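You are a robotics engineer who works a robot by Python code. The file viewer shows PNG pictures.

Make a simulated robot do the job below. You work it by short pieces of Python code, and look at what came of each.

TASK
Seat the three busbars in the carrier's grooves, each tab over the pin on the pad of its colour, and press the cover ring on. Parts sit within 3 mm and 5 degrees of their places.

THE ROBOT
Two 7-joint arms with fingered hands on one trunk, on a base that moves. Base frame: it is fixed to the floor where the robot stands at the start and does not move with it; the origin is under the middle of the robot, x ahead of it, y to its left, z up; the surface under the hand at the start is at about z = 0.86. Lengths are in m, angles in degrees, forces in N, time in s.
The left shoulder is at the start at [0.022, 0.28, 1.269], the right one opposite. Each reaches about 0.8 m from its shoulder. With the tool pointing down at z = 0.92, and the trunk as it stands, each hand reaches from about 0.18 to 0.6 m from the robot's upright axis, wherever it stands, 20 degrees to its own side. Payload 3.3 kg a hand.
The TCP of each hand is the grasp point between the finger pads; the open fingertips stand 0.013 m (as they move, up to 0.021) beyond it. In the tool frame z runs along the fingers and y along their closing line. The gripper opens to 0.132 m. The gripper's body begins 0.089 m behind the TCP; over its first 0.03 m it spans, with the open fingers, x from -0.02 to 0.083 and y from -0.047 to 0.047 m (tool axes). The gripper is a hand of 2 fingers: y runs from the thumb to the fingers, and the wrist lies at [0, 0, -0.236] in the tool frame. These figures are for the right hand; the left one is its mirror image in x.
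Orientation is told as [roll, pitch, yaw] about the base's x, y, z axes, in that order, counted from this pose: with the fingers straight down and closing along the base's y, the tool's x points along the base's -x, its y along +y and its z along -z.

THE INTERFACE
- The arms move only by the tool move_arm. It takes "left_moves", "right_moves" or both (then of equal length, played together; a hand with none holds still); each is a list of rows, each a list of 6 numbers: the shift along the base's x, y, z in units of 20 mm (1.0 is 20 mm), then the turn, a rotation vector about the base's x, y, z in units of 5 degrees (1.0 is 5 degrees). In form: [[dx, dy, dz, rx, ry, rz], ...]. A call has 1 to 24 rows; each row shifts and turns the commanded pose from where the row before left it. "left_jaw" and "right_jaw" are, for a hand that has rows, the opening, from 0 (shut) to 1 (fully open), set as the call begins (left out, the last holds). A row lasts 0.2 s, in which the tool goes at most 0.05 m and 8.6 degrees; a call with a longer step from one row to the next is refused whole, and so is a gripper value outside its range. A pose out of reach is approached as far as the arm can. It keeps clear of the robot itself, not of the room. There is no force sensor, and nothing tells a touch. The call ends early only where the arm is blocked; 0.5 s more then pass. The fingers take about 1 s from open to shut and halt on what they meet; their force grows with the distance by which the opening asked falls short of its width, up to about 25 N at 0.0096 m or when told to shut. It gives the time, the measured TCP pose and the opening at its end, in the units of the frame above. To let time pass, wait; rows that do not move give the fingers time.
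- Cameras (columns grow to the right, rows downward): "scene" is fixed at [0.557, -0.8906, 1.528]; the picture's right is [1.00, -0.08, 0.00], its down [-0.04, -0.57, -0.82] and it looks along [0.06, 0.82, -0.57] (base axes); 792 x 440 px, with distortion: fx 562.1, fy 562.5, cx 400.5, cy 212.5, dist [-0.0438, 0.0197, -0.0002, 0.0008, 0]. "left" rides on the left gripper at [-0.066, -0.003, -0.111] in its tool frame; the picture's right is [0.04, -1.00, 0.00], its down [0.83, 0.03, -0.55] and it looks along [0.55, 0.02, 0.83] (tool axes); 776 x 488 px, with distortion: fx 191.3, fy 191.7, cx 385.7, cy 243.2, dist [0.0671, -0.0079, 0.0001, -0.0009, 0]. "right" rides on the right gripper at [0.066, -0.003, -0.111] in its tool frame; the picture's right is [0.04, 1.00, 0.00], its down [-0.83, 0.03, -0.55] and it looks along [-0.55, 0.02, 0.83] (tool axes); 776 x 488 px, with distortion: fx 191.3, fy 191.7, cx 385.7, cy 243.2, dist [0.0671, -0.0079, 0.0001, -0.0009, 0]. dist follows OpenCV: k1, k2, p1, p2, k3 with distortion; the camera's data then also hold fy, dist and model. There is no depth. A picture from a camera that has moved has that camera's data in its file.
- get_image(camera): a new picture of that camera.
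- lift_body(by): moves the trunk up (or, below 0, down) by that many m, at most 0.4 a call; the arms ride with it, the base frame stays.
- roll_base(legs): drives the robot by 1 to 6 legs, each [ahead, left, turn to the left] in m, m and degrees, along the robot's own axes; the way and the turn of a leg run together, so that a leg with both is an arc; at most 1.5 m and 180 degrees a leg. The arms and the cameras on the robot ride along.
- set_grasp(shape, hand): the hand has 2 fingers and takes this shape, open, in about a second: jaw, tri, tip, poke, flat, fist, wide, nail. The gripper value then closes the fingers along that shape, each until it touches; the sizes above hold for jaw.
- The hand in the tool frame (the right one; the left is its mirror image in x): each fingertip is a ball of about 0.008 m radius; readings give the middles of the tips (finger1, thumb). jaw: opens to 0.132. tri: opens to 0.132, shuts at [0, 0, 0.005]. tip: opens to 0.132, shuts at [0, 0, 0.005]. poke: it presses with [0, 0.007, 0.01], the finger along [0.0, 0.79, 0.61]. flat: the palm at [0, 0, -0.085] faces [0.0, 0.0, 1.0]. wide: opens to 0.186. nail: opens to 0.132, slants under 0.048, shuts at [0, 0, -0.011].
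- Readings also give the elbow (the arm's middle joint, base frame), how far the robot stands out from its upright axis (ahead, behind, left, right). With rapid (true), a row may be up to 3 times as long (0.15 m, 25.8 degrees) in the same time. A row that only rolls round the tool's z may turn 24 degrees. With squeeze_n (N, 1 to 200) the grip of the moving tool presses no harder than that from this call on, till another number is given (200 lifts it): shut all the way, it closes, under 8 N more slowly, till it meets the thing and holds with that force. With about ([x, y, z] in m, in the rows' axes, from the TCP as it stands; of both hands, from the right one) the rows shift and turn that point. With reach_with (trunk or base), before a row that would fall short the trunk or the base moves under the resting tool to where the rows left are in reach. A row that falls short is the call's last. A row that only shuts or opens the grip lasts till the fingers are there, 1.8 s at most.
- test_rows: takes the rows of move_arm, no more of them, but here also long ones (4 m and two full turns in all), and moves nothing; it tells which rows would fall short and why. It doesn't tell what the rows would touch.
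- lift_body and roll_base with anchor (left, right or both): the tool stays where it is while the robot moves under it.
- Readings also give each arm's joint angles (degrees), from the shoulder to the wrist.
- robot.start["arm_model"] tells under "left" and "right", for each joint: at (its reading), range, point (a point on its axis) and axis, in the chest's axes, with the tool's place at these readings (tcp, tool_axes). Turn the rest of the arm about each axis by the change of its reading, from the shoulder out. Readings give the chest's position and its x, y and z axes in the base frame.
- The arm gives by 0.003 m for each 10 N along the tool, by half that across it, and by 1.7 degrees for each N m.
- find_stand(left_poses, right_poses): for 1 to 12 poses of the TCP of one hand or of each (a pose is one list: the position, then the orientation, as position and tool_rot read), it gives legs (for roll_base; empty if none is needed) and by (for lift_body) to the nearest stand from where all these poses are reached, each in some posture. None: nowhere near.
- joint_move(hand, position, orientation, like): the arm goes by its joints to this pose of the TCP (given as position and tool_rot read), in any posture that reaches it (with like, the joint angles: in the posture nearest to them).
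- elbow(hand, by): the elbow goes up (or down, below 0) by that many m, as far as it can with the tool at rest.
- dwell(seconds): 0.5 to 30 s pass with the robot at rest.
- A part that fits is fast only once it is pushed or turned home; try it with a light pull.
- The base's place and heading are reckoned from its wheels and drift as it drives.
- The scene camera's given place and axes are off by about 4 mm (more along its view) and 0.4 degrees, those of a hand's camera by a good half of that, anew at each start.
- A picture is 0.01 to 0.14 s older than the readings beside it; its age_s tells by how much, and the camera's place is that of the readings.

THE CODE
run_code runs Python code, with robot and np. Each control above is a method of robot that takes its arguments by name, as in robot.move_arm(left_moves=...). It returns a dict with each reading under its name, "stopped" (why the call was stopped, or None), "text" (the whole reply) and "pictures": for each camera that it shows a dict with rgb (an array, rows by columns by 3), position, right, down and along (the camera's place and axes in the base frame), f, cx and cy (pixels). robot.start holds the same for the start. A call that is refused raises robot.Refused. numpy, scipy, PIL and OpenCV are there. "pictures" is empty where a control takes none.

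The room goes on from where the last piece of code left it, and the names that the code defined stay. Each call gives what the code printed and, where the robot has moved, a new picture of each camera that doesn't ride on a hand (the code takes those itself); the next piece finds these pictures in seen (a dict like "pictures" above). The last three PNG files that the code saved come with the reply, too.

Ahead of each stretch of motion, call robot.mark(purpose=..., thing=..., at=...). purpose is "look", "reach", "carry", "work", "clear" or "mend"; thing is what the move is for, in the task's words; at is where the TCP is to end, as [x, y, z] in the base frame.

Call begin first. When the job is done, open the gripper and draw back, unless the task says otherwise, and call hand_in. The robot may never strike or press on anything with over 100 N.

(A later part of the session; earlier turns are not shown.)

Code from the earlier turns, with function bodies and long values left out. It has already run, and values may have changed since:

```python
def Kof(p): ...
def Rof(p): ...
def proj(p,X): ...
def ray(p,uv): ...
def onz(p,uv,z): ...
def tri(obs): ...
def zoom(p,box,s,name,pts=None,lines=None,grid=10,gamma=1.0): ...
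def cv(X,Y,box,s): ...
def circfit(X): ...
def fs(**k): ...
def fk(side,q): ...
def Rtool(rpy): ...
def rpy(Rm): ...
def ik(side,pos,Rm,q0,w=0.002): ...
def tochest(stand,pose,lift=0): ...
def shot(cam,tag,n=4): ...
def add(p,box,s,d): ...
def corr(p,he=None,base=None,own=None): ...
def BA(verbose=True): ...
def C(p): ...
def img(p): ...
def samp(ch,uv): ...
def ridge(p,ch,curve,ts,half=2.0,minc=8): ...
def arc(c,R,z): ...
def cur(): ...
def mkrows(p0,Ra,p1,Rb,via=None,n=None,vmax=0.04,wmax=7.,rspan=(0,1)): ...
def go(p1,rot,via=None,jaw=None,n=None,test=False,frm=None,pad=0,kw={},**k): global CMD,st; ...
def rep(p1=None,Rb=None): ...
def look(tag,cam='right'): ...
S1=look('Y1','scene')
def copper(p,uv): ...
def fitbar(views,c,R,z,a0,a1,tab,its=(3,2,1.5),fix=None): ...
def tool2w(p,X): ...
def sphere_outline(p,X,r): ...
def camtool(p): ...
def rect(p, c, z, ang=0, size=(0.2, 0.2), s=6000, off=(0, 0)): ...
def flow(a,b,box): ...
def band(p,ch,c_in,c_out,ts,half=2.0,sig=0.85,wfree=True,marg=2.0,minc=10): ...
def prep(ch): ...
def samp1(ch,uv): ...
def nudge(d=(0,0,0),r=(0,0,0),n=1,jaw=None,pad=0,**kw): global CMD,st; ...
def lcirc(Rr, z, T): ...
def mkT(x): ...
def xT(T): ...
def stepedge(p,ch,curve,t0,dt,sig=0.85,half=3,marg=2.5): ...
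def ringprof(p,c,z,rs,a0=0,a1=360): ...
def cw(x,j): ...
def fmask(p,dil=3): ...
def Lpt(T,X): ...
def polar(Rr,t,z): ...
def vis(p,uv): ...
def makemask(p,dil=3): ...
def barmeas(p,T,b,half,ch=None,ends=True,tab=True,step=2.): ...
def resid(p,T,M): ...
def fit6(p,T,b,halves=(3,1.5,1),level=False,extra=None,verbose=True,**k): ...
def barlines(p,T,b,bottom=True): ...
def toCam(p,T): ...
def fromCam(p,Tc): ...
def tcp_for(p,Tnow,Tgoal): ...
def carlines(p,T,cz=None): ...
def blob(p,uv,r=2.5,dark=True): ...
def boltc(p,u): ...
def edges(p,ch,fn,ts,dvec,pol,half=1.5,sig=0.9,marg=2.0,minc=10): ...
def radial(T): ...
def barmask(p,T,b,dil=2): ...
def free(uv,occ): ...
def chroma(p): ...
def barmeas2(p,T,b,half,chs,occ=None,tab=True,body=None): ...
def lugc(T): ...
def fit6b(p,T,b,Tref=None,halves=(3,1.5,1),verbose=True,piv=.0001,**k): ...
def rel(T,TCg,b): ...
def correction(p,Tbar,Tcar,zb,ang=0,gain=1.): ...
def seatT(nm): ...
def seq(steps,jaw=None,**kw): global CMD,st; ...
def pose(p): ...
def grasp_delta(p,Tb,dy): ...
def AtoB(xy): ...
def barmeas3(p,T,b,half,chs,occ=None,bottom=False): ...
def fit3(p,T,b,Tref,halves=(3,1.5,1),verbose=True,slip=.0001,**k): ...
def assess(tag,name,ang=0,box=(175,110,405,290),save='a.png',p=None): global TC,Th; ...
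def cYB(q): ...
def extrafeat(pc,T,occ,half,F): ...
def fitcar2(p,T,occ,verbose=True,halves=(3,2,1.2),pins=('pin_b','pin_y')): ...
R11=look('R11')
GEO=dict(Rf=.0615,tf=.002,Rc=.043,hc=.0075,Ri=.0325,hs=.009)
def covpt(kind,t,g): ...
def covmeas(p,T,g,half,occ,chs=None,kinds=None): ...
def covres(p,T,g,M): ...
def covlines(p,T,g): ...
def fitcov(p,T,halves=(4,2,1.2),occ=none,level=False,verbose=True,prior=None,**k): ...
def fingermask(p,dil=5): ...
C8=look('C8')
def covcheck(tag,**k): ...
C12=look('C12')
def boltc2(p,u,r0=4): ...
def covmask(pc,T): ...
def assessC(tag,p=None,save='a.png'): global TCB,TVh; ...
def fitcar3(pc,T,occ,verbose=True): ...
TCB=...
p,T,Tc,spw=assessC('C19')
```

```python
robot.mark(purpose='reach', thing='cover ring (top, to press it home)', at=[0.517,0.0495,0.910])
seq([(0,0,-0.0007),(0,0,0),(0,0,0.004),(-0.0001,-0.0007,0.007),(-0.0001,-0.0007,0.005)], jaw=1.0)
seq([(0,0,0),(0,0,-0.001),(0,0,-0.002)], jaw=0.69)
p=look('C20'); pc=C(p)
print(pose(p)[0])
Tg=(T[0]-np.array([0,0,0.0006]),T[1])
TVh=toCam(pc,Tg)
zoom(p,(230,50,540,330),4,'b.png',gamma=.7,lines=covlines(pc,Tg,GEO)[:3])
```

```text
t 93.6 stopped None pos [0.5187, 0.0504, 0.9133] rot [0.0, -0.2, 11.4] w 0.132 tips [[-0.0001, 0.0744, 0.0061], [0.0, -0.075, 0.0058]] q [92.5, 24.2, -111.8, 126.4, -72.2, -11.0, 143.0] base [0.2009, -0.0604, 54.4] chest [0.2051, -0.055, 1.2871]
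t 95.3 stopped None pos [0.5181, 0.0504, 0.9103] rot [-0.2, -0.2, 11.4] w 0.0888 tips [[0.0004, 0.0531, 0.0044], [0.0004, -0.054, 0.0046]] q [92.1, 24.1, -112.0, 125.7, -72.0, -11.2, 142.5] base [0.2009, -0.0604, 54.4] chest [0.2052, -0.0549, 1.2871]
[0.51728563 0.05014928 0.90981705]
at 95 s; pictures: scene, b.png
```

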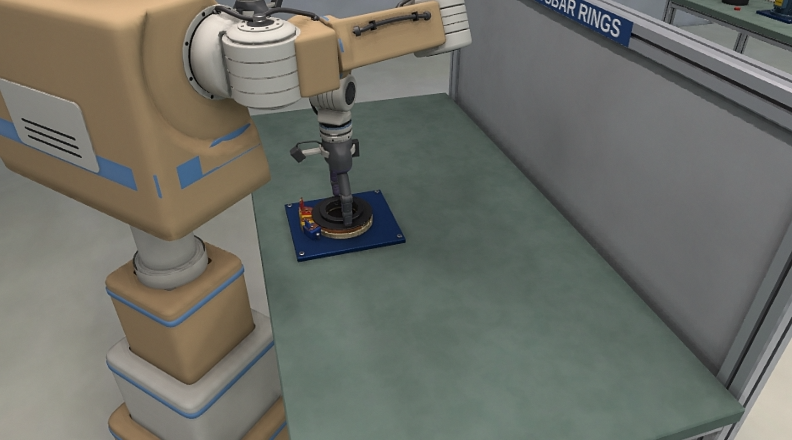

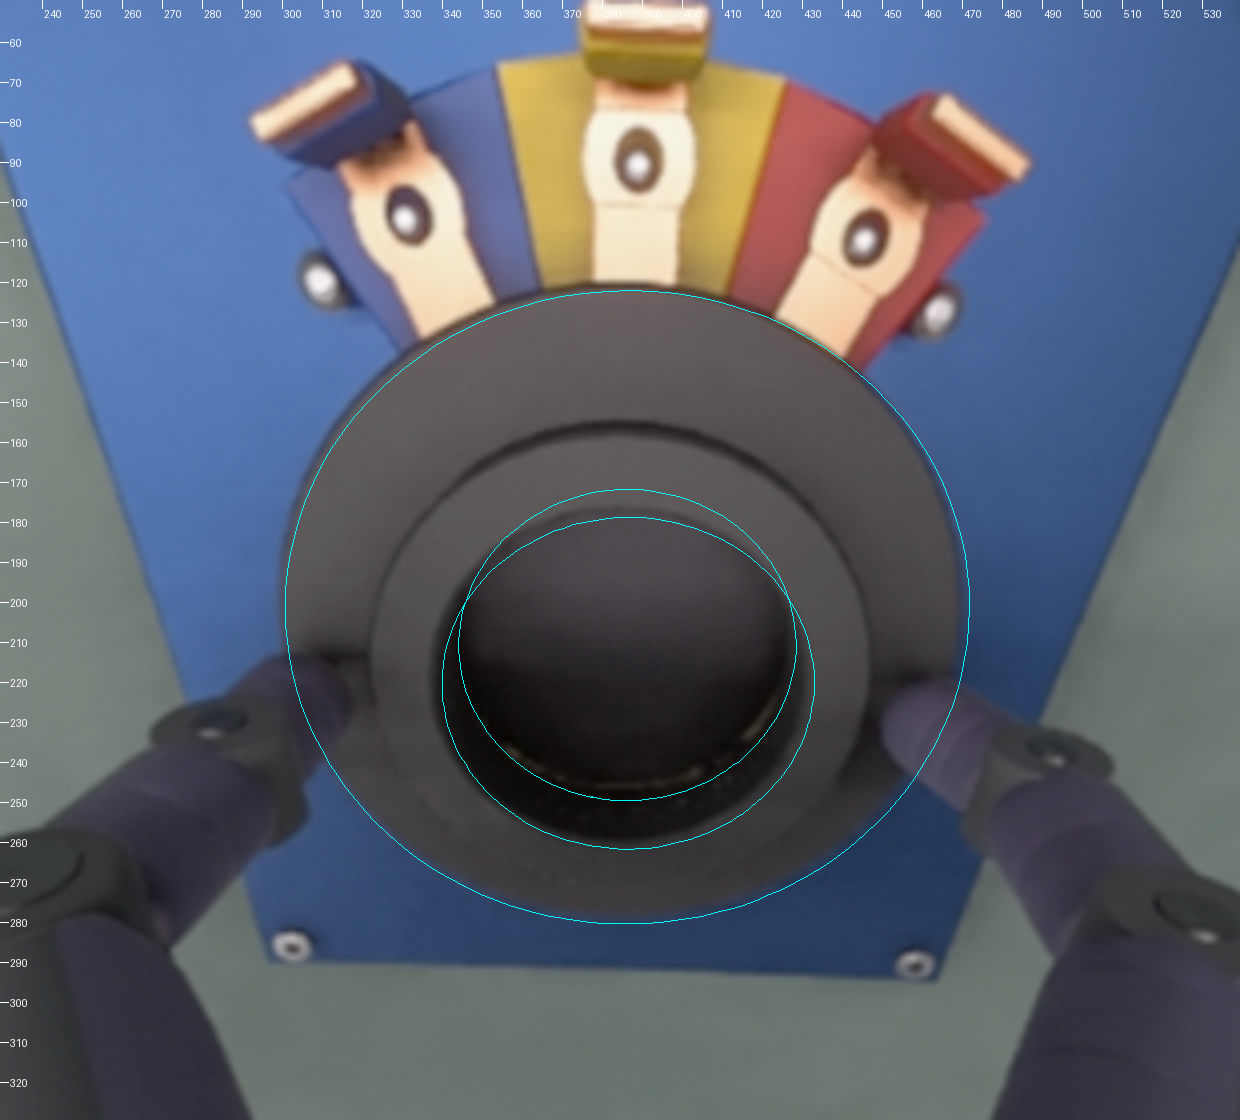

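```python
import cv2
m0=C8['mask'].copy()
mm=np.zeros(m0.shape,np.uint8)
cv2.fillPoly(mm,[np.array([(322,210),(322,236),(310,262),(280,290),(300,340),(200,400),(150,300),(225,250),(262,222),(292,206)],np.int32),
                 np.array([(446,215),(446,240),(465,265),(485,295),(470,340),(570,400),(620,300),(545,255),(510,228),(472,212)],np.int32)],1)
MP=m0|mm.astype(bool)
def assessP(tag,p=None,save='a.png'):
    global TVh,TCB
    p=p or look(tag); pc=C(p); p['mask']=MP; I=img(p)
    Tp=fromCam(pc,TVh); occ=p['mask'].copy()
    occ[:150,320:455]=True; occ[288:,:]=True
    T,M=fitcov(pc,Tp,halves=(5,3,1.5,1.2),occ=occ,kinds=('fl','itf'),chs={'fl':(prep(I[...,2]),1,15)})
    t,Rt=pose(p); print('TCP rel',((t-T[0])@Rt*1000).round(2),'normal in tool',np.degrees(Rt.T@T[1][:,2])[:2].round(2))
    Tc=fitcar3(pc,TCB,p['mask']|covmask(pc,T))
    TVh=toCam(pc,T); TCB=Tc
    sp=(Lpt(T,[0,0,-GEO['hs']])[0]-Tc[0]); n=Tc[1].T@T[1][:,2]
    spw=sp-Tc[1][:,2]*(sp@Tc[1][:,2])
    print('spigot offset world mm',(spw*1000).round(2),'flange top over walls',round(((T[0]-Tc[0])@Tc[1][:,2])*1000,2),'tilt',np.degrees(np.cross(T[1][:,2],Tc[1][:,2])).round(2))
    tt=np.linspace(0,6.29,120)
    zoom(p,(250,50,520,310),5,save,gamma=.7,lines=covlines(pc,T,GEO)[:3],pts=proj(pc,lcirc(.036,.0093,Tc)(tt[::3])))
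    return p,T,Tc,spw
P20=p
p,T,Tc,spw=assessP('C20',p=P20)
```

```text
cover [0.5173 0.0494 0.8933] [-0.02  0.67] sd [0.05 0.04 0.07 0.11 0.13] {'fl': (73, 0.01, 0.22), 'itf': (47, -0.23, 0.47)}
TCP rel [ -0.24   0.63 -16.54] normal in tool [-0.89 -0.33]
car [0.5174 0.0493 0.8802] [  -0.23    0.21 -168.43] {'bolt_fl': [0.1, -0.03], 'bolt_fr': [-0.06, -0.09], 'pin_b': [0.63, -0.19], 'pin_r': [0.46, 0.02], 'pin_y': [0.55, 0.08], 'post_b': [0.11, 0.04], 'post_r': [-0.1, -0.02], 'px-': (20, 0.25), 'py+': (13, 0.03), 'py-': (15, -0.24), 'yb': (12, 0.38), 'yr': (12, -0.09)}
spigot offset world mm [-0.24  0.16  0.  ] flange top over walls 13.05 tilt [ 0.28 -0.83 -0.  ]
at 95 s; pictures: a.png
```

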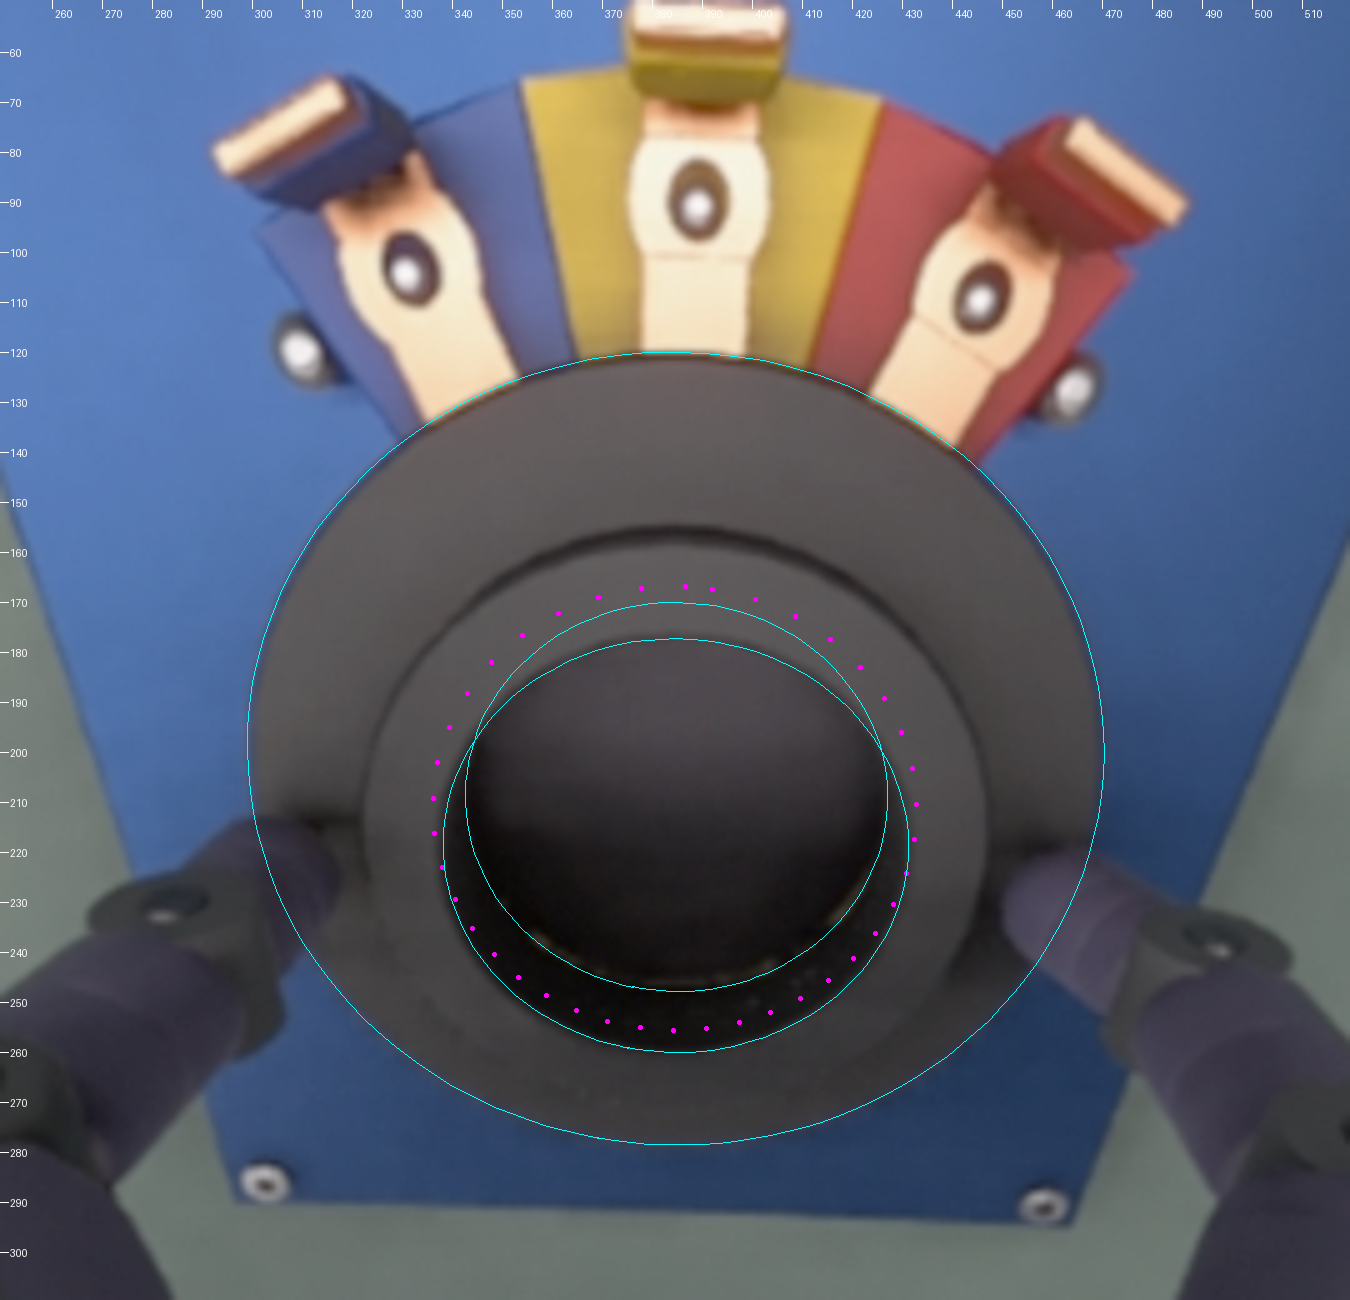

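```python
z0=cur()[0][2]
robot.mark(purpose='work', thing='cover ring (press home)', at=[0.518,0.0504,0.904])
seq([(0,0,-0.003),(0,0,-0.003),(0,0,-0.0025),(0,0,-0.0025),(0,0,-0.0025),(0,0,-0.0025),(0,0,0)])
zc=z0-0.016
print('commanded z',zc,'measured',cur()[0][2],'force ~',(cur()[0][2]-zc)/0.0003)
p=look('C21'); pc=C(p)
TVh=toCam(pc,T)
p,T,Tc,spw=assessP('C21',p=p)
```

```text
t 97.2 stopped None pos [0.5176, 0.0517, 0.906] rot [0.7, -0.5, 11.5] w 0.0878 tips [[-0.0001, 0.0516, 0.0056], [-0.0001, -0.0557, 0.0037]] q [91.0, 24.6, -112.2, 125.2, -71.4, -13.0, 141.3] base [0.2009, -0.0605, 54.4] chest [0.2042, -0.0568, 1.2879]
commanded z 0.8943 measured 0.906 force ~ 39.00000000000015
cover [0.5171 0.0497 0.8935] [-0.14  0.28] sd [0.05 0.04 0.07 0.11 0.13] {'fl': (71, 0.0, 0.28), 'itf': (47, -0.26, 0.5)}
TCP rel [ 1.000e-02  1.910e+00 -1.174e+01] normal in tool [-0.86  0.65]
car [0.5173 0.0495 0.8805] [-5.0000e-02  4.0000e-01 -1.6861e+02] {'bolt_fl': [0.22, -0.05], 'bolt_fr': [-0.09, -0.12], 'pin_b': [0.6, -0.32], 'pin_r': [0.41, 0.09], 'pin_y': [0.5, 0.01], 'post_b': [0.21, 0.1], 'post_r': [0.0, 0.07], 'px-': (20, 0.31), 'py+': (13, 0.06), 'py-': (15, -0.28), 'yb': (12, 0.41), 'yr': (12, -0.06)}
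spigot offset world mm [-0.25  0.22 -0.  ] flange top over walls 12.99 tilt [ 0.27 -0.66  0.  ]
at 97 s; pictures: scene, a.png
```

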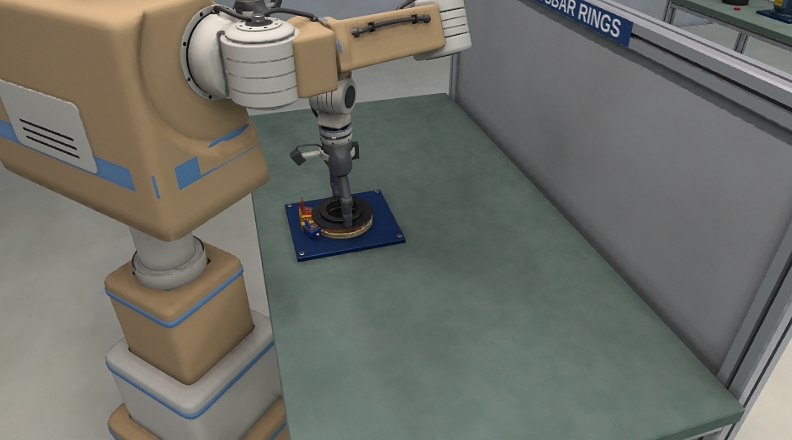

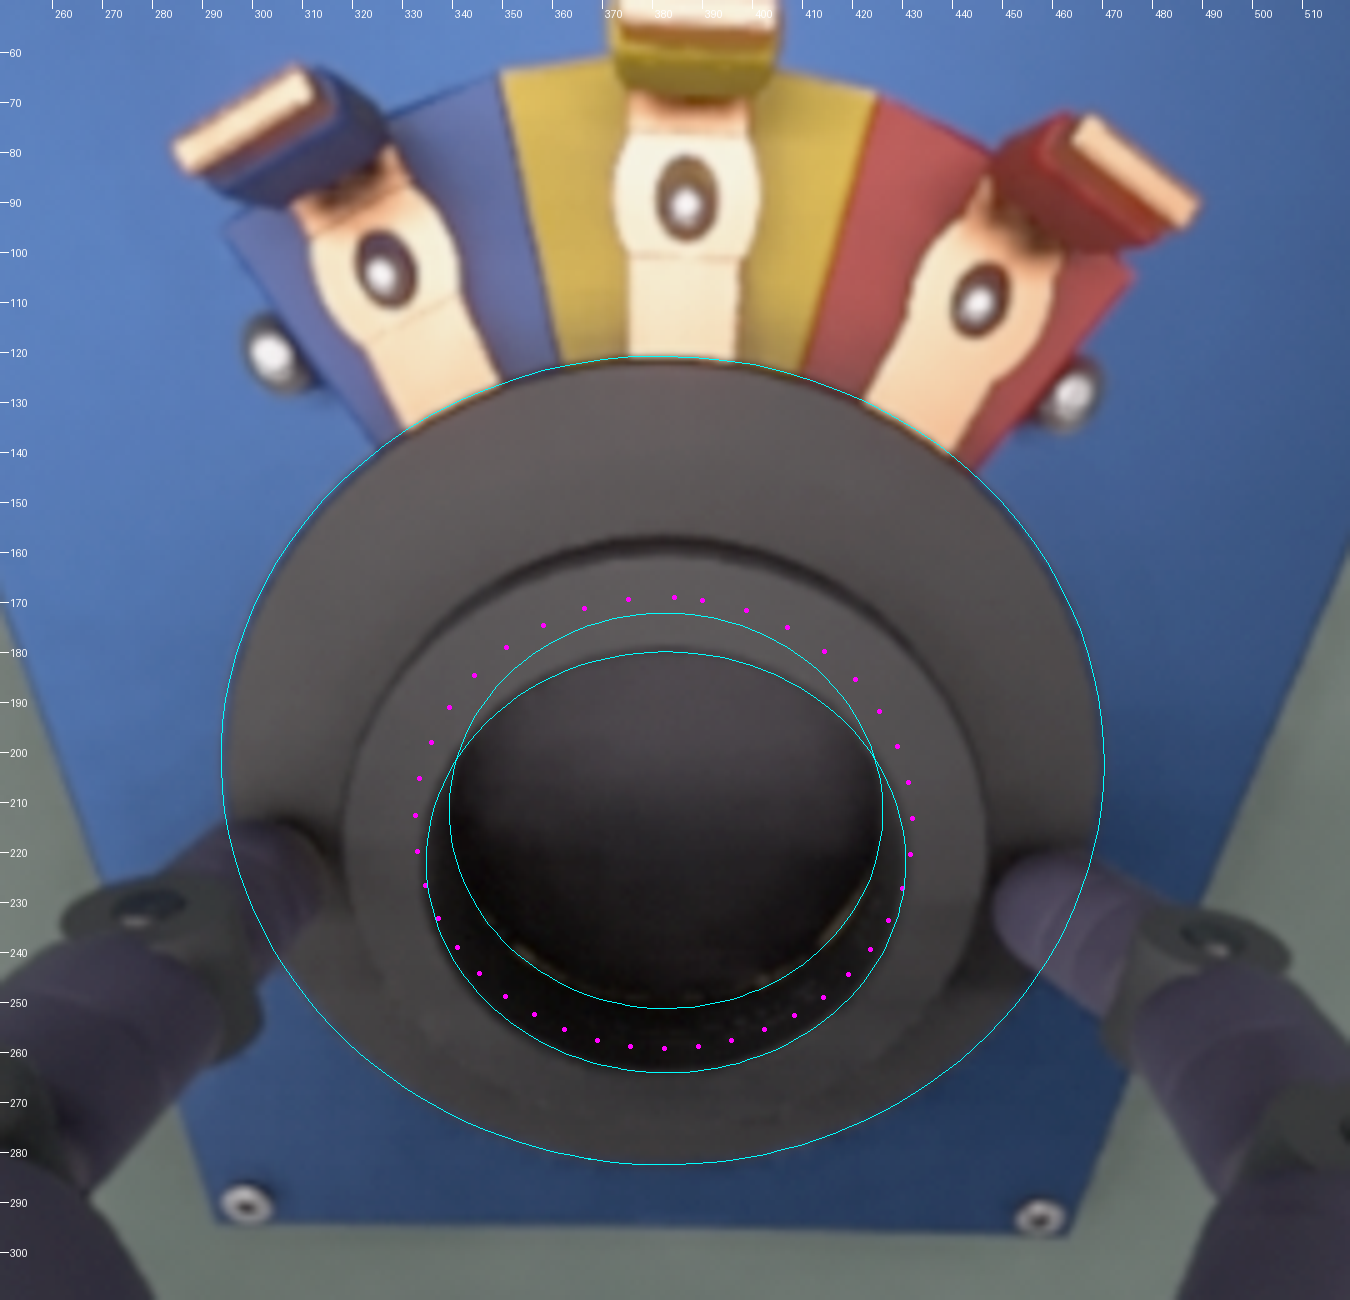

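```python
seq([(0,0,-0.0025),(0,0,-0.0025),(0,0,0)])
zc=z0-0.021
print('commanded z',zc,'measured',cur()[0][2],'force ~',(cur()[0][2]-zc)/0.0003)
p=look('C22'); pc=C(p)
p,T,Tc,spw=assessP('C22',p=p)
s=robot.get_image(camera='scene')
ps=s['pictures']['scene'] if 'pictures' in s else s
zoom(ps,(280,180,410,265),10,'b.png',gamma=.7)
```

```text
t 98.2 stopped stopped in row 3 (right hand): the arm was blocked; the commanded pose is now the measured one pos [0.5185, 0.0522, 0.9066] rot [0.3, -0.4, 11.6] w 0.0996 tips [[-0.0008, 0.0582, 0.0068], [0.0005, -0.0505, 0.0053]] q [91.3, 24.6, -111.8, 125.6, -72.0, -12.4, 141.9] base [0.2009, -0.0604, 54.4] chest [0.2054, -0.0547, 1.2863]
commanded z 0.8893 measured 0.9066 force ~ 57.666666666666615
cover [0.5172 0.0508 0.8929] [-0.01  0.41] sd [0.05 0.04 0.06 0.1  0.12] {'fl': (72, 0.01, 0.16), 'itf': (42, -0.15, 0.38)}
TCP rel [ -2.17   1.42 -13.16] normal in tool [-0.83  0.2 ]
car [0.5175 0.0502 0.8799] [-1.5000e-01  3.8000e-01 -1.6846e+02] {'bolt_fl': [0.17, 0.04], 'bolt_fr': [-0.0, -0.16], 'pin_b': [0.67, -0.62], 'pin_r': [0.29, 0.65], 'pin_y': [0.64, 0.2], 'post_b': [-0.27, -0.1], 'post_r': [-0.55, -0.42], 'px-': (20, 0.15), 'py+': (13, 0.18), 'py-': (15, -0.46), 'yb': (12, 0.27), 'yr': (12, -0.17)}
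spigot offset world mm [-0.38  0.58 -0.  ] flange top over walls 12.99 tilt [ 0.23 -0.76 -0.  ]
at 98 s; pictures: scene, a.png, b.png
```

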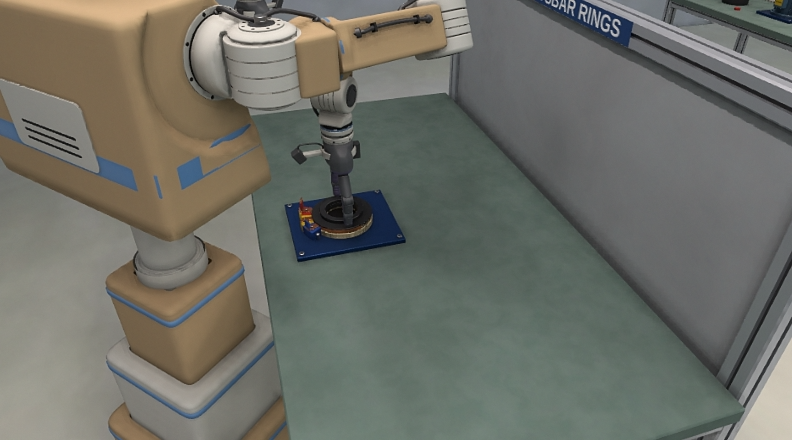

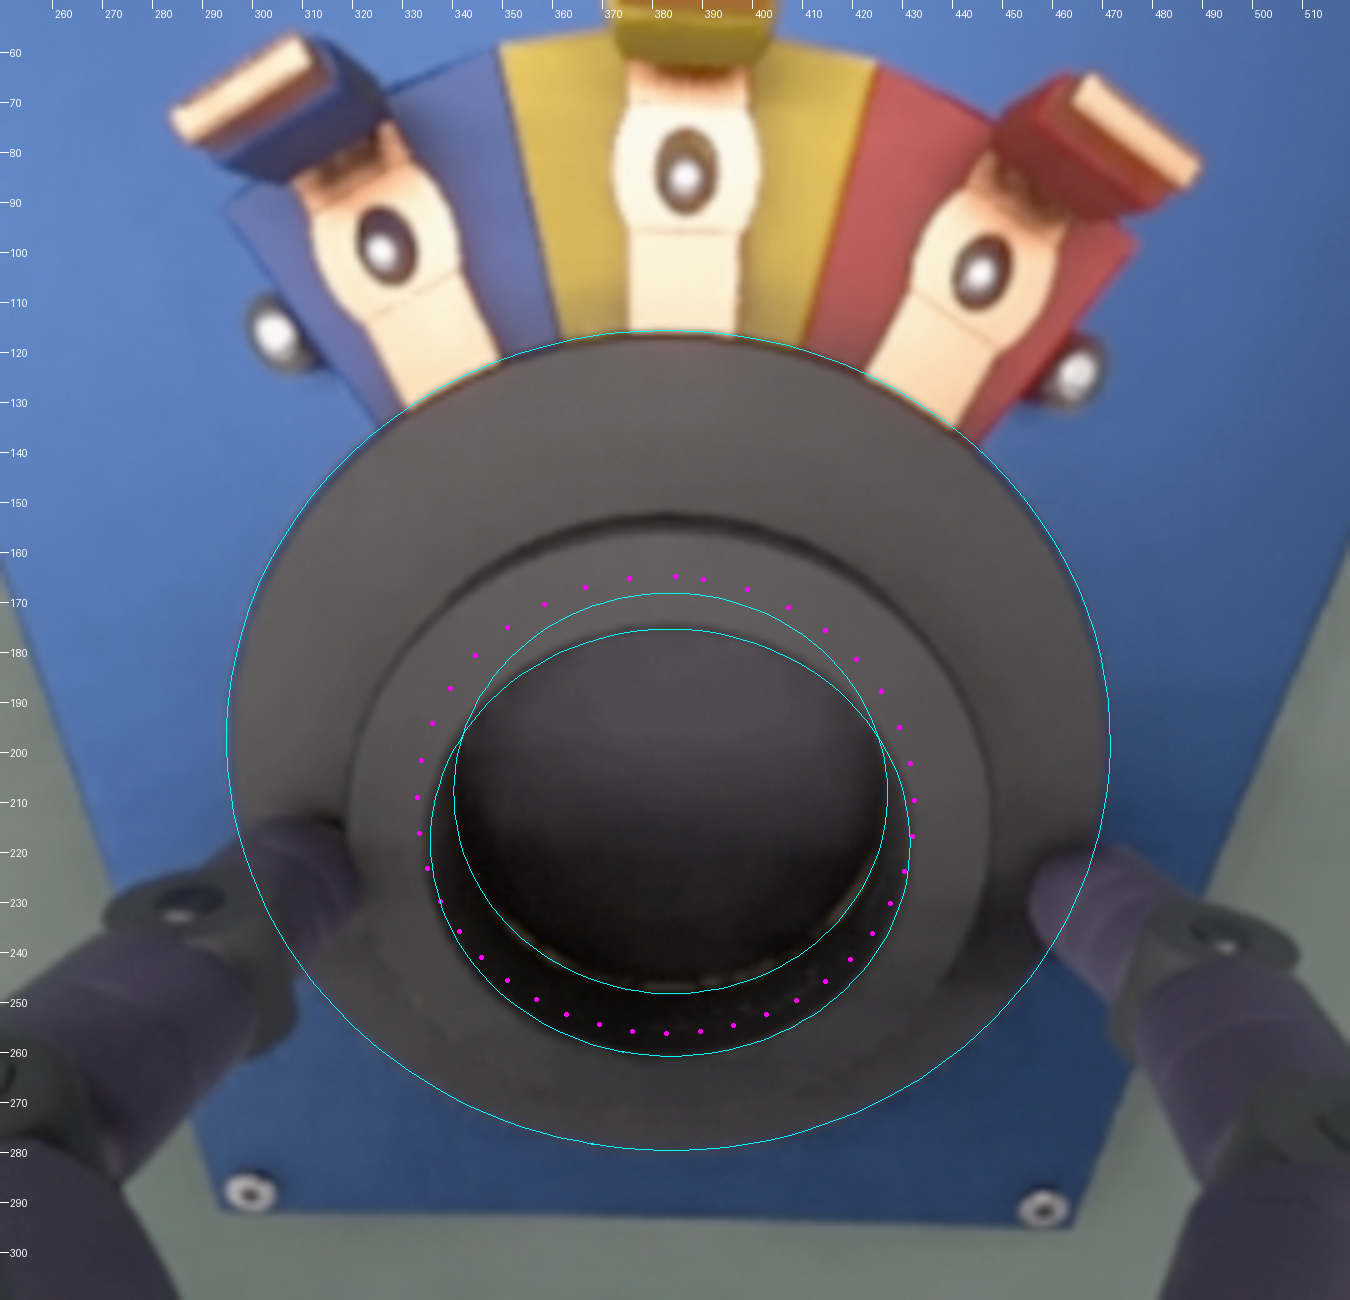

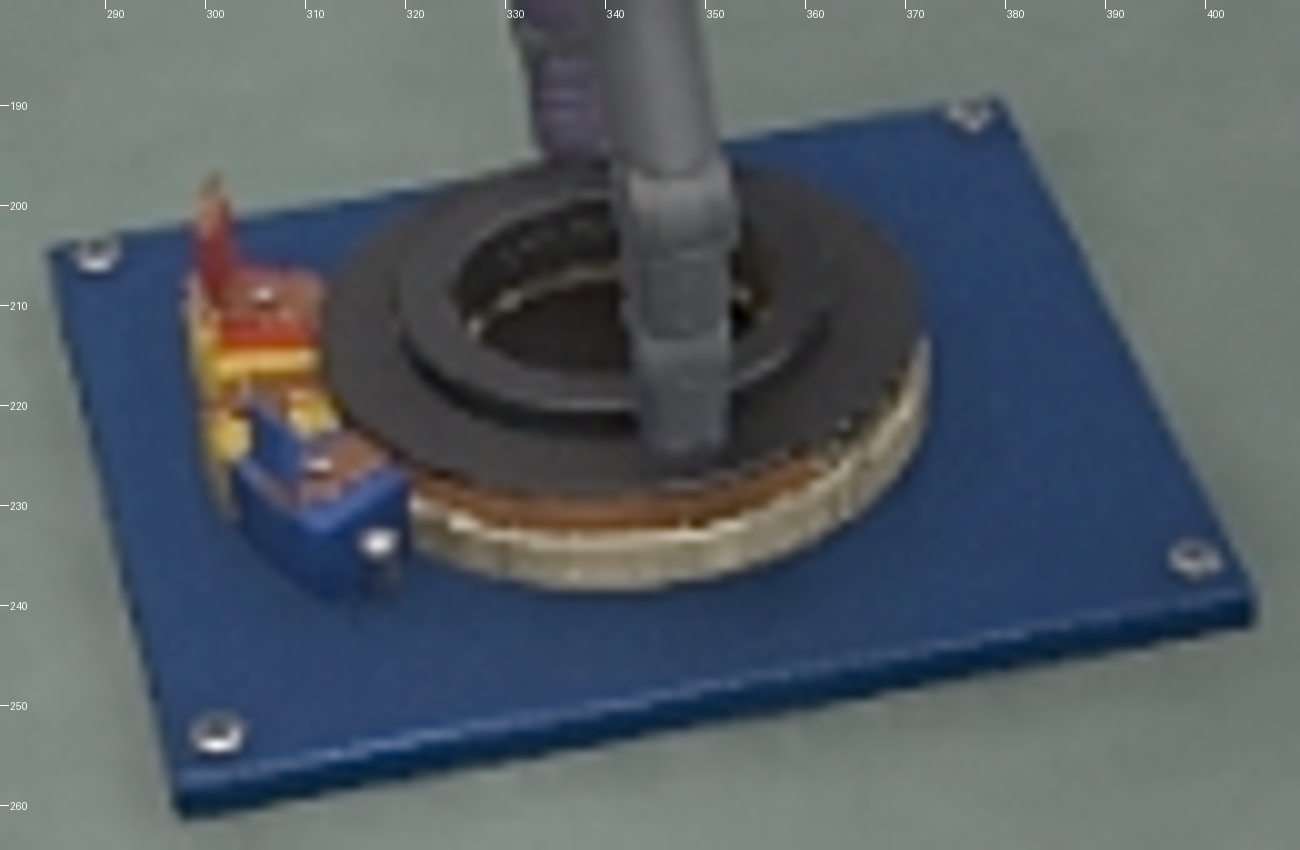

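```python
import os
zoom(R11,(250,40,520,310),4,'a.png',gamma=.7)
zoom(C12,(230,40,540,330),4,'b.png',gamma=.7)
zoom(S1,(270,150,480,330),6,'c.png',gamma=.7)
```

```text
at 98 s; pictures: a.png, b.png, c.png
```

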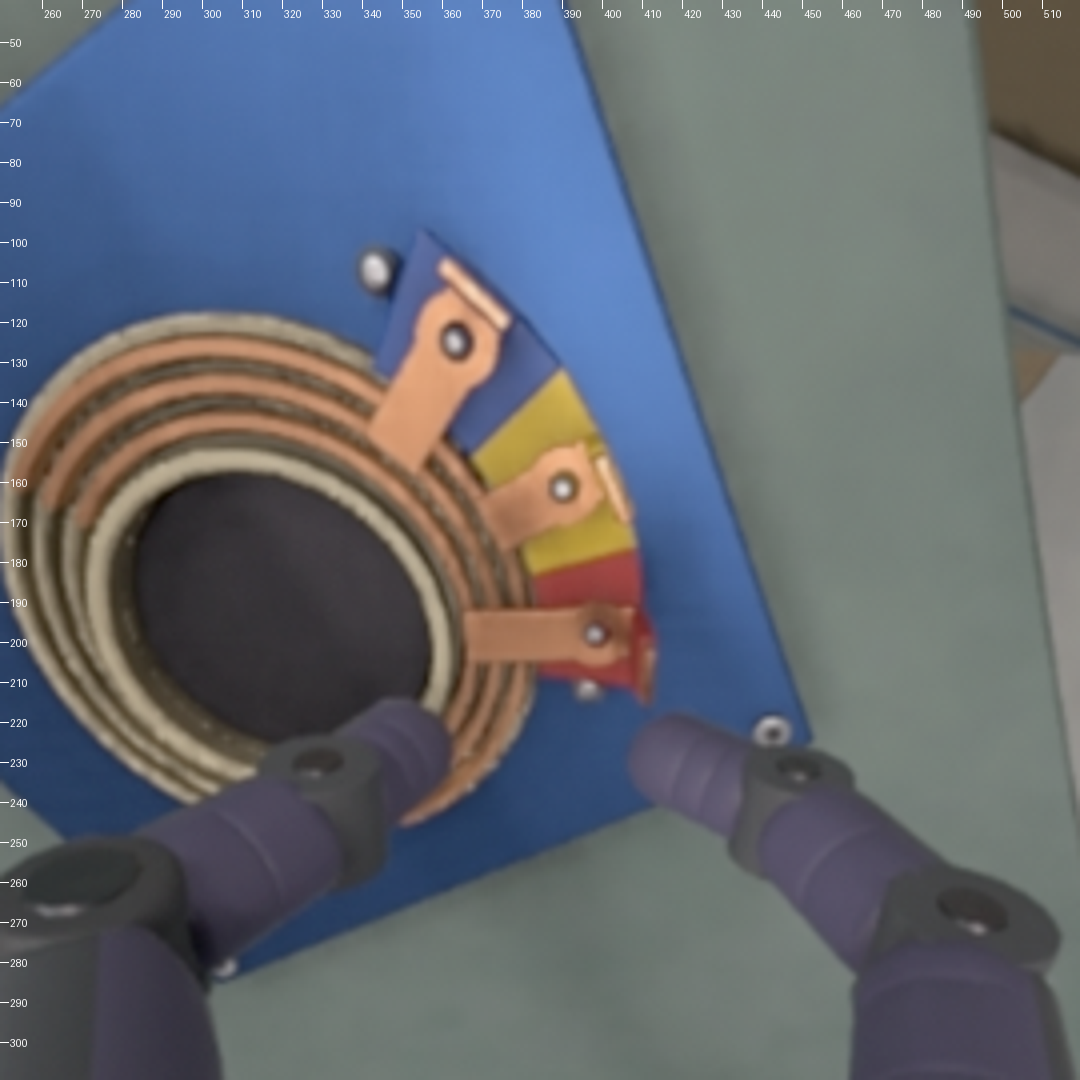

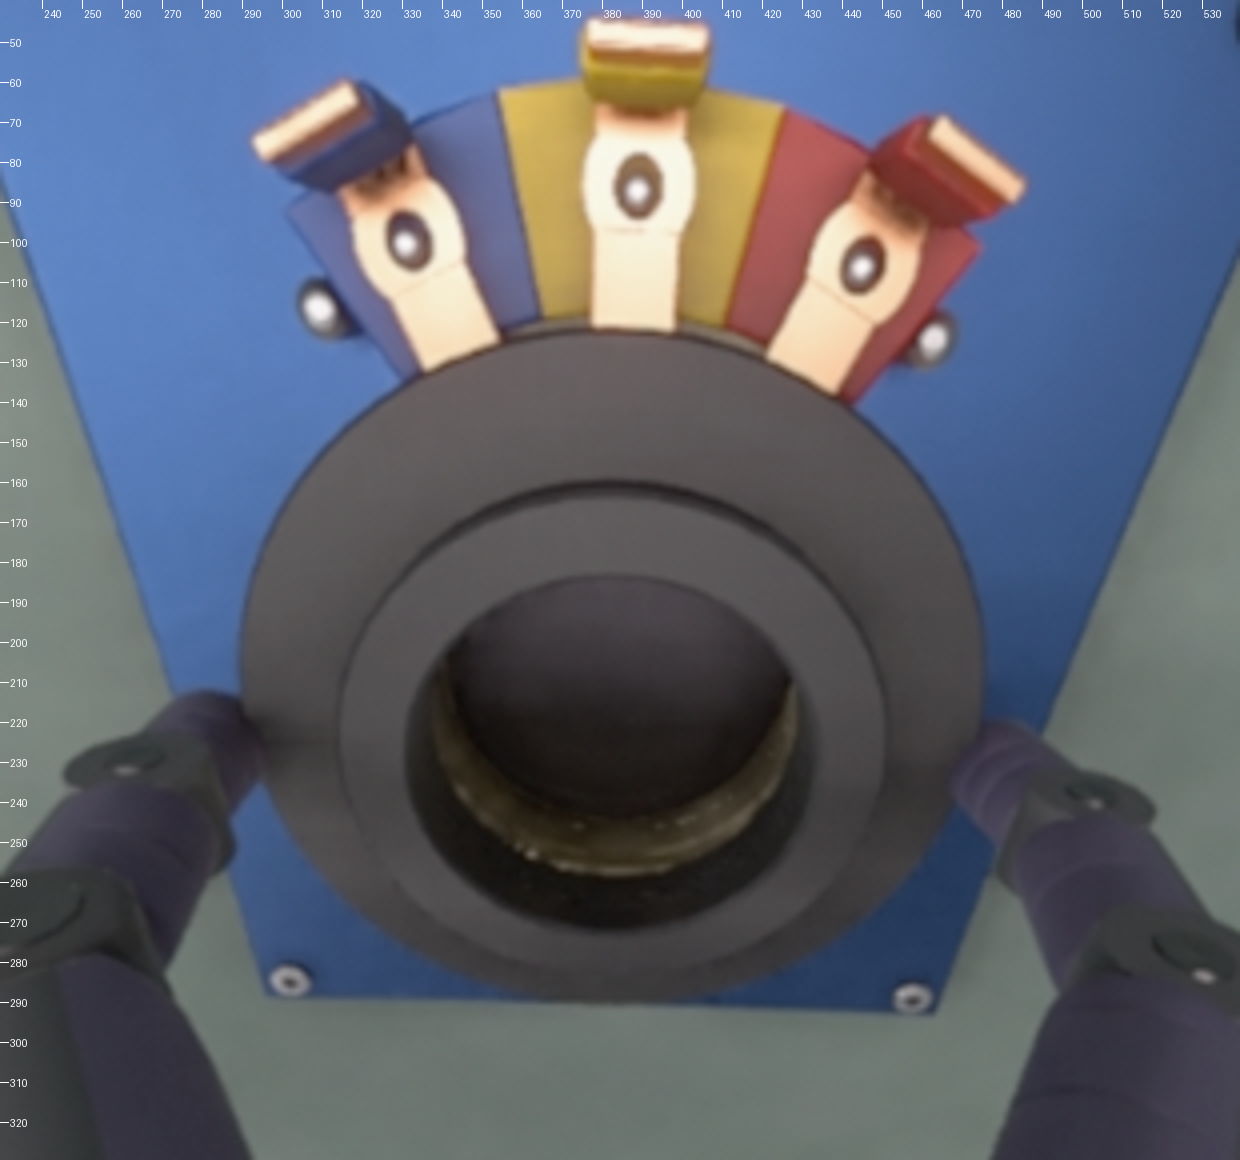

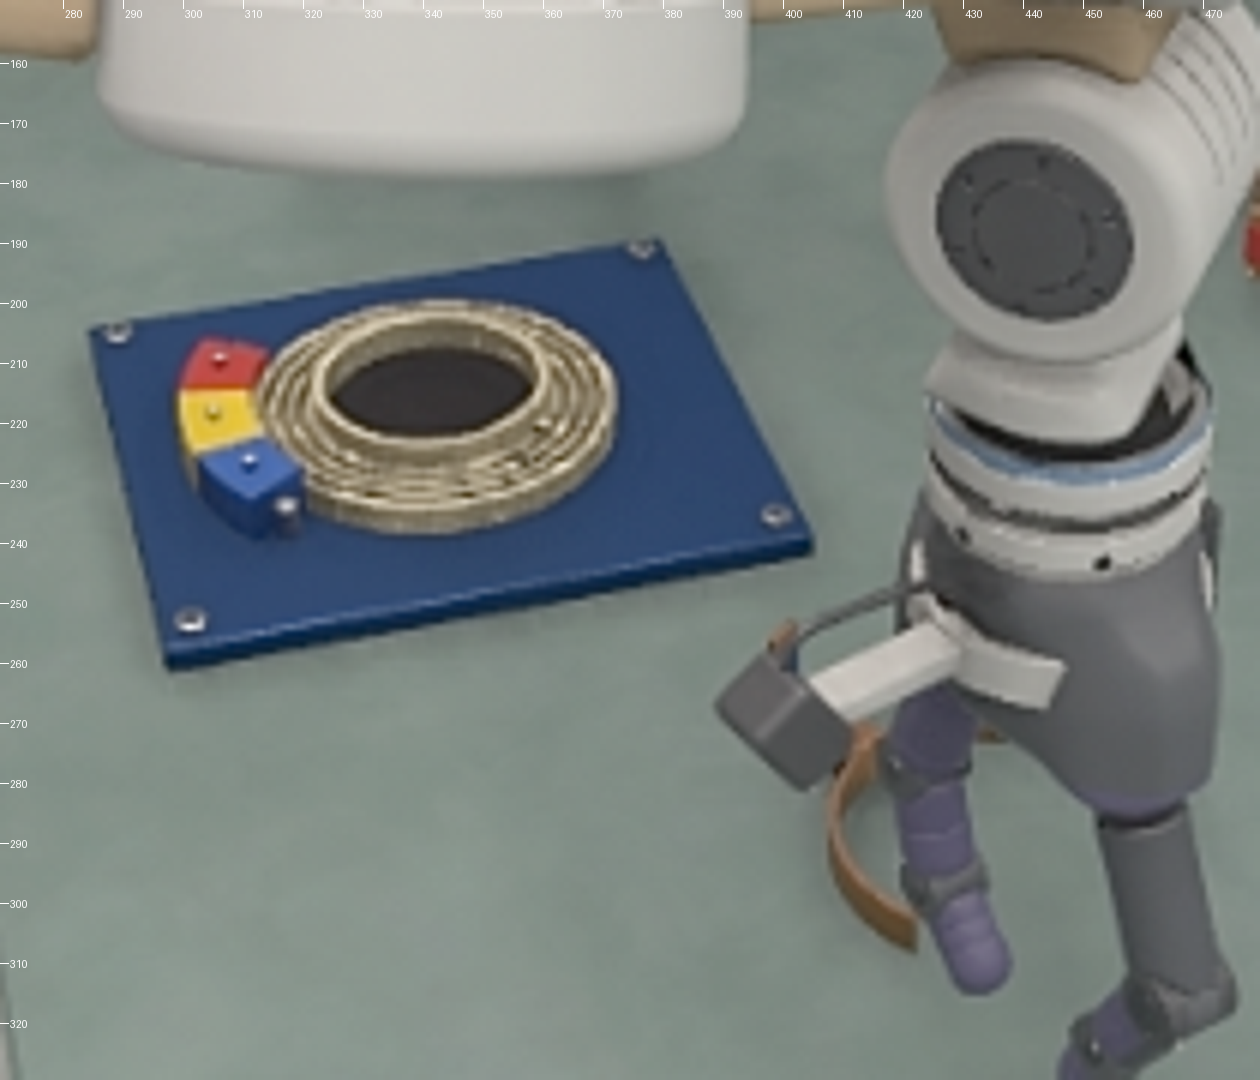

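```python
robot.mark(purpose='reach', thing='cover ring (rim, for a light pull)', at=[0.5165,0.0511,0.8963])
seq([(-0.001,-0.0005,0.003),(-0.001,-0.0006,0.001),(0,0,0),(0,0,-0.005),(0,0,-0.006),(0,0,-0.0033)], jaw=1.0)
p=look('C23'); pc=C(p)
TVh=toCam(pc,T)
MP_keep=MP; MP=m0
p,T,Tc,spw=assessP('C23',p=p)
```

```text
t 99.8 stopped None pos [0.5175, 0.0517, 0.8954] rot [0.6, -0.5, 11.4] w 0.131 tips [[0.0001, 0.0745, 0.0049], [-0.0002, -0.0754, 0.0043]] q [92.0, 23.1, -116.3, 124.6, -67.8, -14.0, 141.4] base [0.2009, -0.0605, 54.4] chest [0.205, -0.0547, 1.2867]
cover [0.5168 0.0509 0.8935] [0.07 0.26] sd [0.05 0.03 0.06 0.08 0.12] {'fl': (69, 0.01, 0.2), 'itf': (40, -0.17, 0.28)}
TCP rel [-0.26  1.46 -1.89] normal in tool [-0.77  0.5 ]
car [0.5172 0.0503 0.8807] [  -0.4     0.41 -168.47] {'bolt_fl': [0.32, -0.01], 'bolt_fr': [-0.03, -0.16], 'pin_b': [0.84, -0.65], 'pin_r': [0.28, 0.76], 'pin_y': [0.63, 0.18], 'post_b': [-0.15, -0.09], 'post_r': [-0.17, -0.2], 'px-': (20, 0.25), 'py+': (17, 0.13), 'py-': (17, -0.33), 'yb': (12, 0.35), 'yr': (12, -0.16)}
spigot offset world mm [-0.41  0.62  0.  ] flange top over walls 12.78 tilt [ 0.41 -0.58 -0.  ]
at 100 s; pictures: scene, a.png
```

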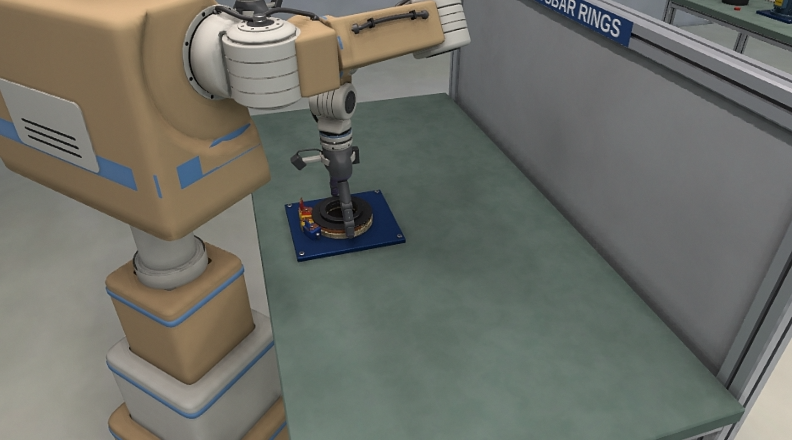

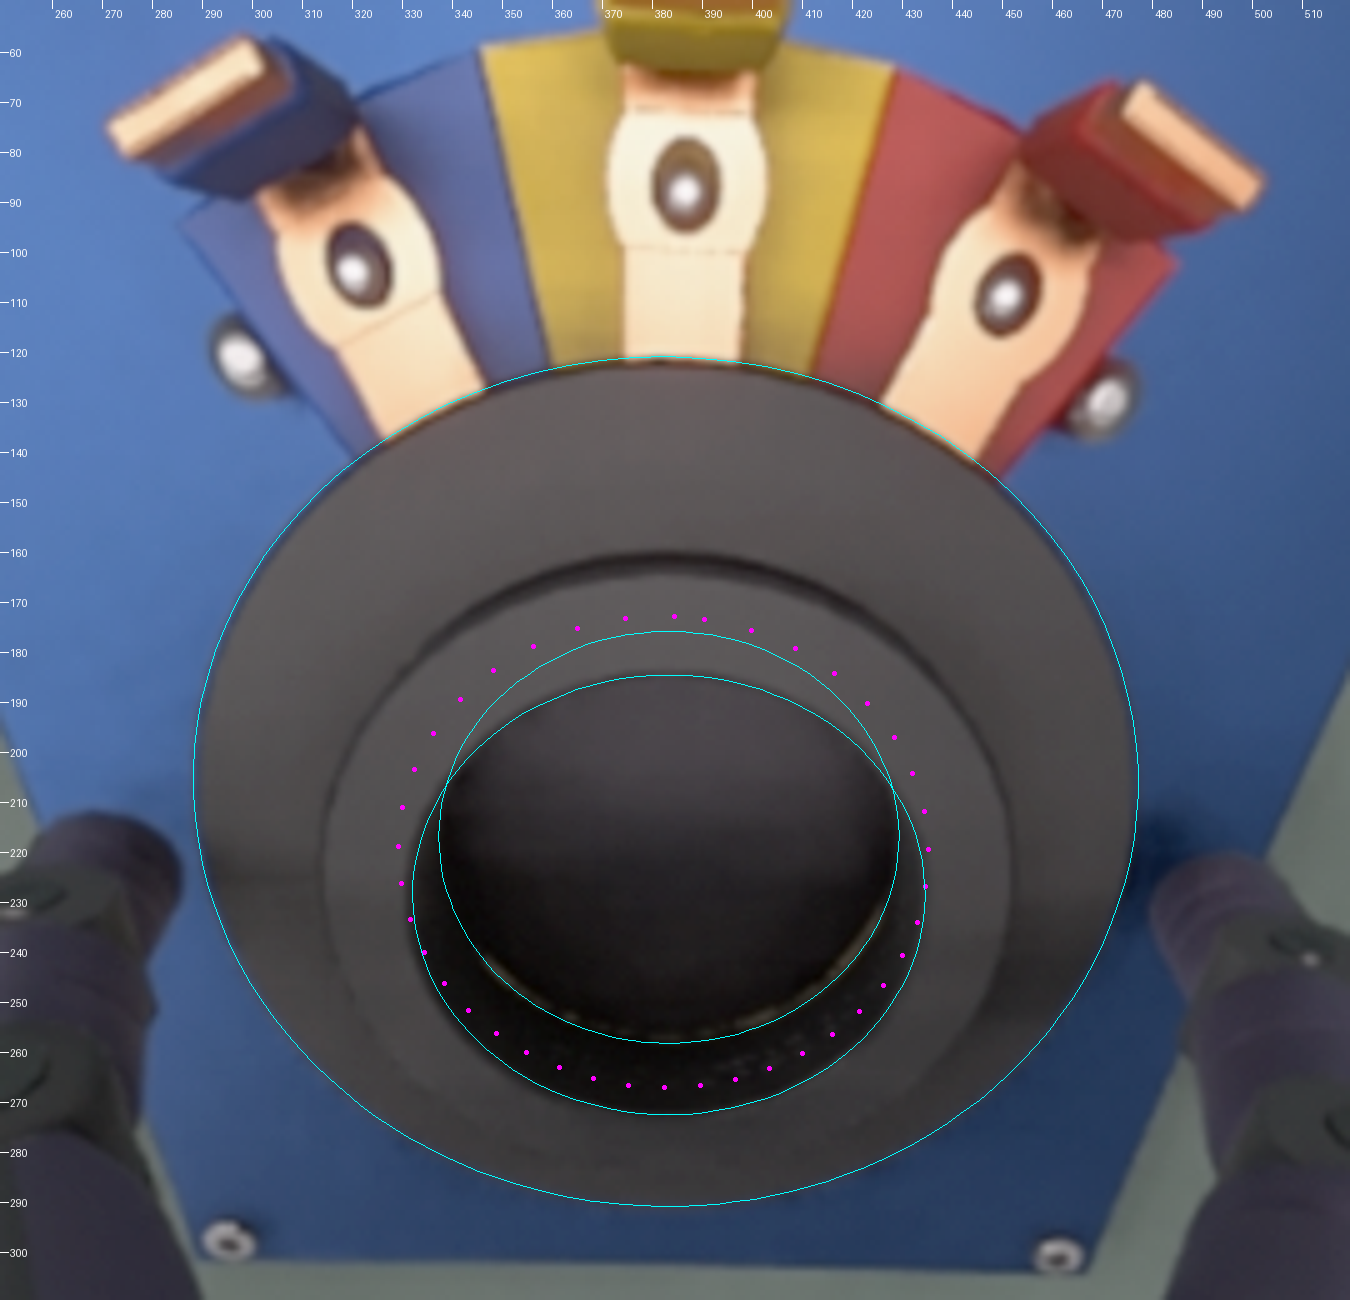

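```python
seq([(0,0,0.0008),(0,0,0),(0,0,0)], jaw=0.0, squeeze_n=12)
p,T,Tc,spw=assessP('C24')
robot.mark(purpose='work', thing='cover ring (light pull)', at=[0.5175,0.0517,0.8987])
seq([(0,0,0.0013),(0,0,0.0012)])
p,T,Tc,spw=assessP('C25')
```

```text
t 101.2 stopped None pos [0.5155, 0.0505, 0.8954] rot [0.5, -0.5, 11.3] w 0.1174 tips [[0.0005, 0.0651, 0.0064], [-0.0005, -0.0668, 0.0046]] q [92.0, 23.1, -116.2, 124.9, -67.9, -14.1, 141.8] base [0.2009, -0.0604, 54.4] chest [0.2049, -0.0545, 1.2867]
cover [0.5154 0.0508 0.8947] [-0.06  0.21] sd [0.04 0.03 0.06 0.08 0.12] {'fl': (69, 0.02, 0.19), 'itf': (40, -0.15, 0.26)}
TCP rel [ 0.59  0.95 -2.51] normal in tool [-0.76  0.52]
car [0.5158 0.0502 0.8819] [  -0.28    0.45 -168.39] {'bolt_fl': [0.51, -0.02], 'bolt_fr': [-0.04, -0.22], 'pin_b': [0.77, -0.76], 'pin_r': [0.18, 0.64], 'pin_y': [0.66, 0.29], 'post_b': [-0.31, -0.08], 'post_r': [-0.15, -0.24], 'px-': (20, 0.32), 'py+': (16, 0.09), 'py-': (17, -0.31), 'yb': (12, 0.31), 'yr': (12, -0.16)}
spigot offset world mm [-0.44  0.58  0.  ] flange top over walls 12.77 tilt [ 0.42 -0.59 -0.  ]
t 101.8 stopped None pos [0.5171, 0.0502, 0.8962] rot [0.5, -0.5, 11.3] w 0.1173 tips [[0.0005, 0.0651, 0.0064], [-0.0005, -0.0668, 0.0046]] q [92.2, 23.1, -116.1, 125.1, -68.1, -13.9, 142.0] base [0.2009, -0.0604, 54.4] chest [0.2051, -0.0544, 1.2866]
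cover [0.5163 0.0511 0.893 ] [-0.03  0.22] sd [0.04 0.03 0.06 0.08 0.12] {'fl': (70, 0.02, 0.16), 'itf': (40, -0.18, 0.29)}
TCP rel [ 0.59  1.03 -3.36] normal in tool [-0.69  0.43]
car [0.5167 0.0507 0.88  ] [  -0.34    0.36 -168.38] {'bolt_fl': [0.37, 0.02], 'bolt_fr': [-0.02, -0.25], 'pin_b': [0.94, -0.38], 'pin_r': [0.24, 0.54], 'pin_y': [0.73, 0.38], 'post_b': [-0.46, -0.21], 'post_r': [-0.38, -0.48], 'px-': (20, 0.25), 'py+': (16, 0.14), 'py-': (17, -0.44), 'yb': (12, 0.3), 'yr': (12, -0.21)}
spigot offset world mm [-0.44  0.39  0.  ] flange top over walls 12.93 tilt [ 0.43 -0.51 -0.  ]
at 102 s; pictures: scene, a.png
```

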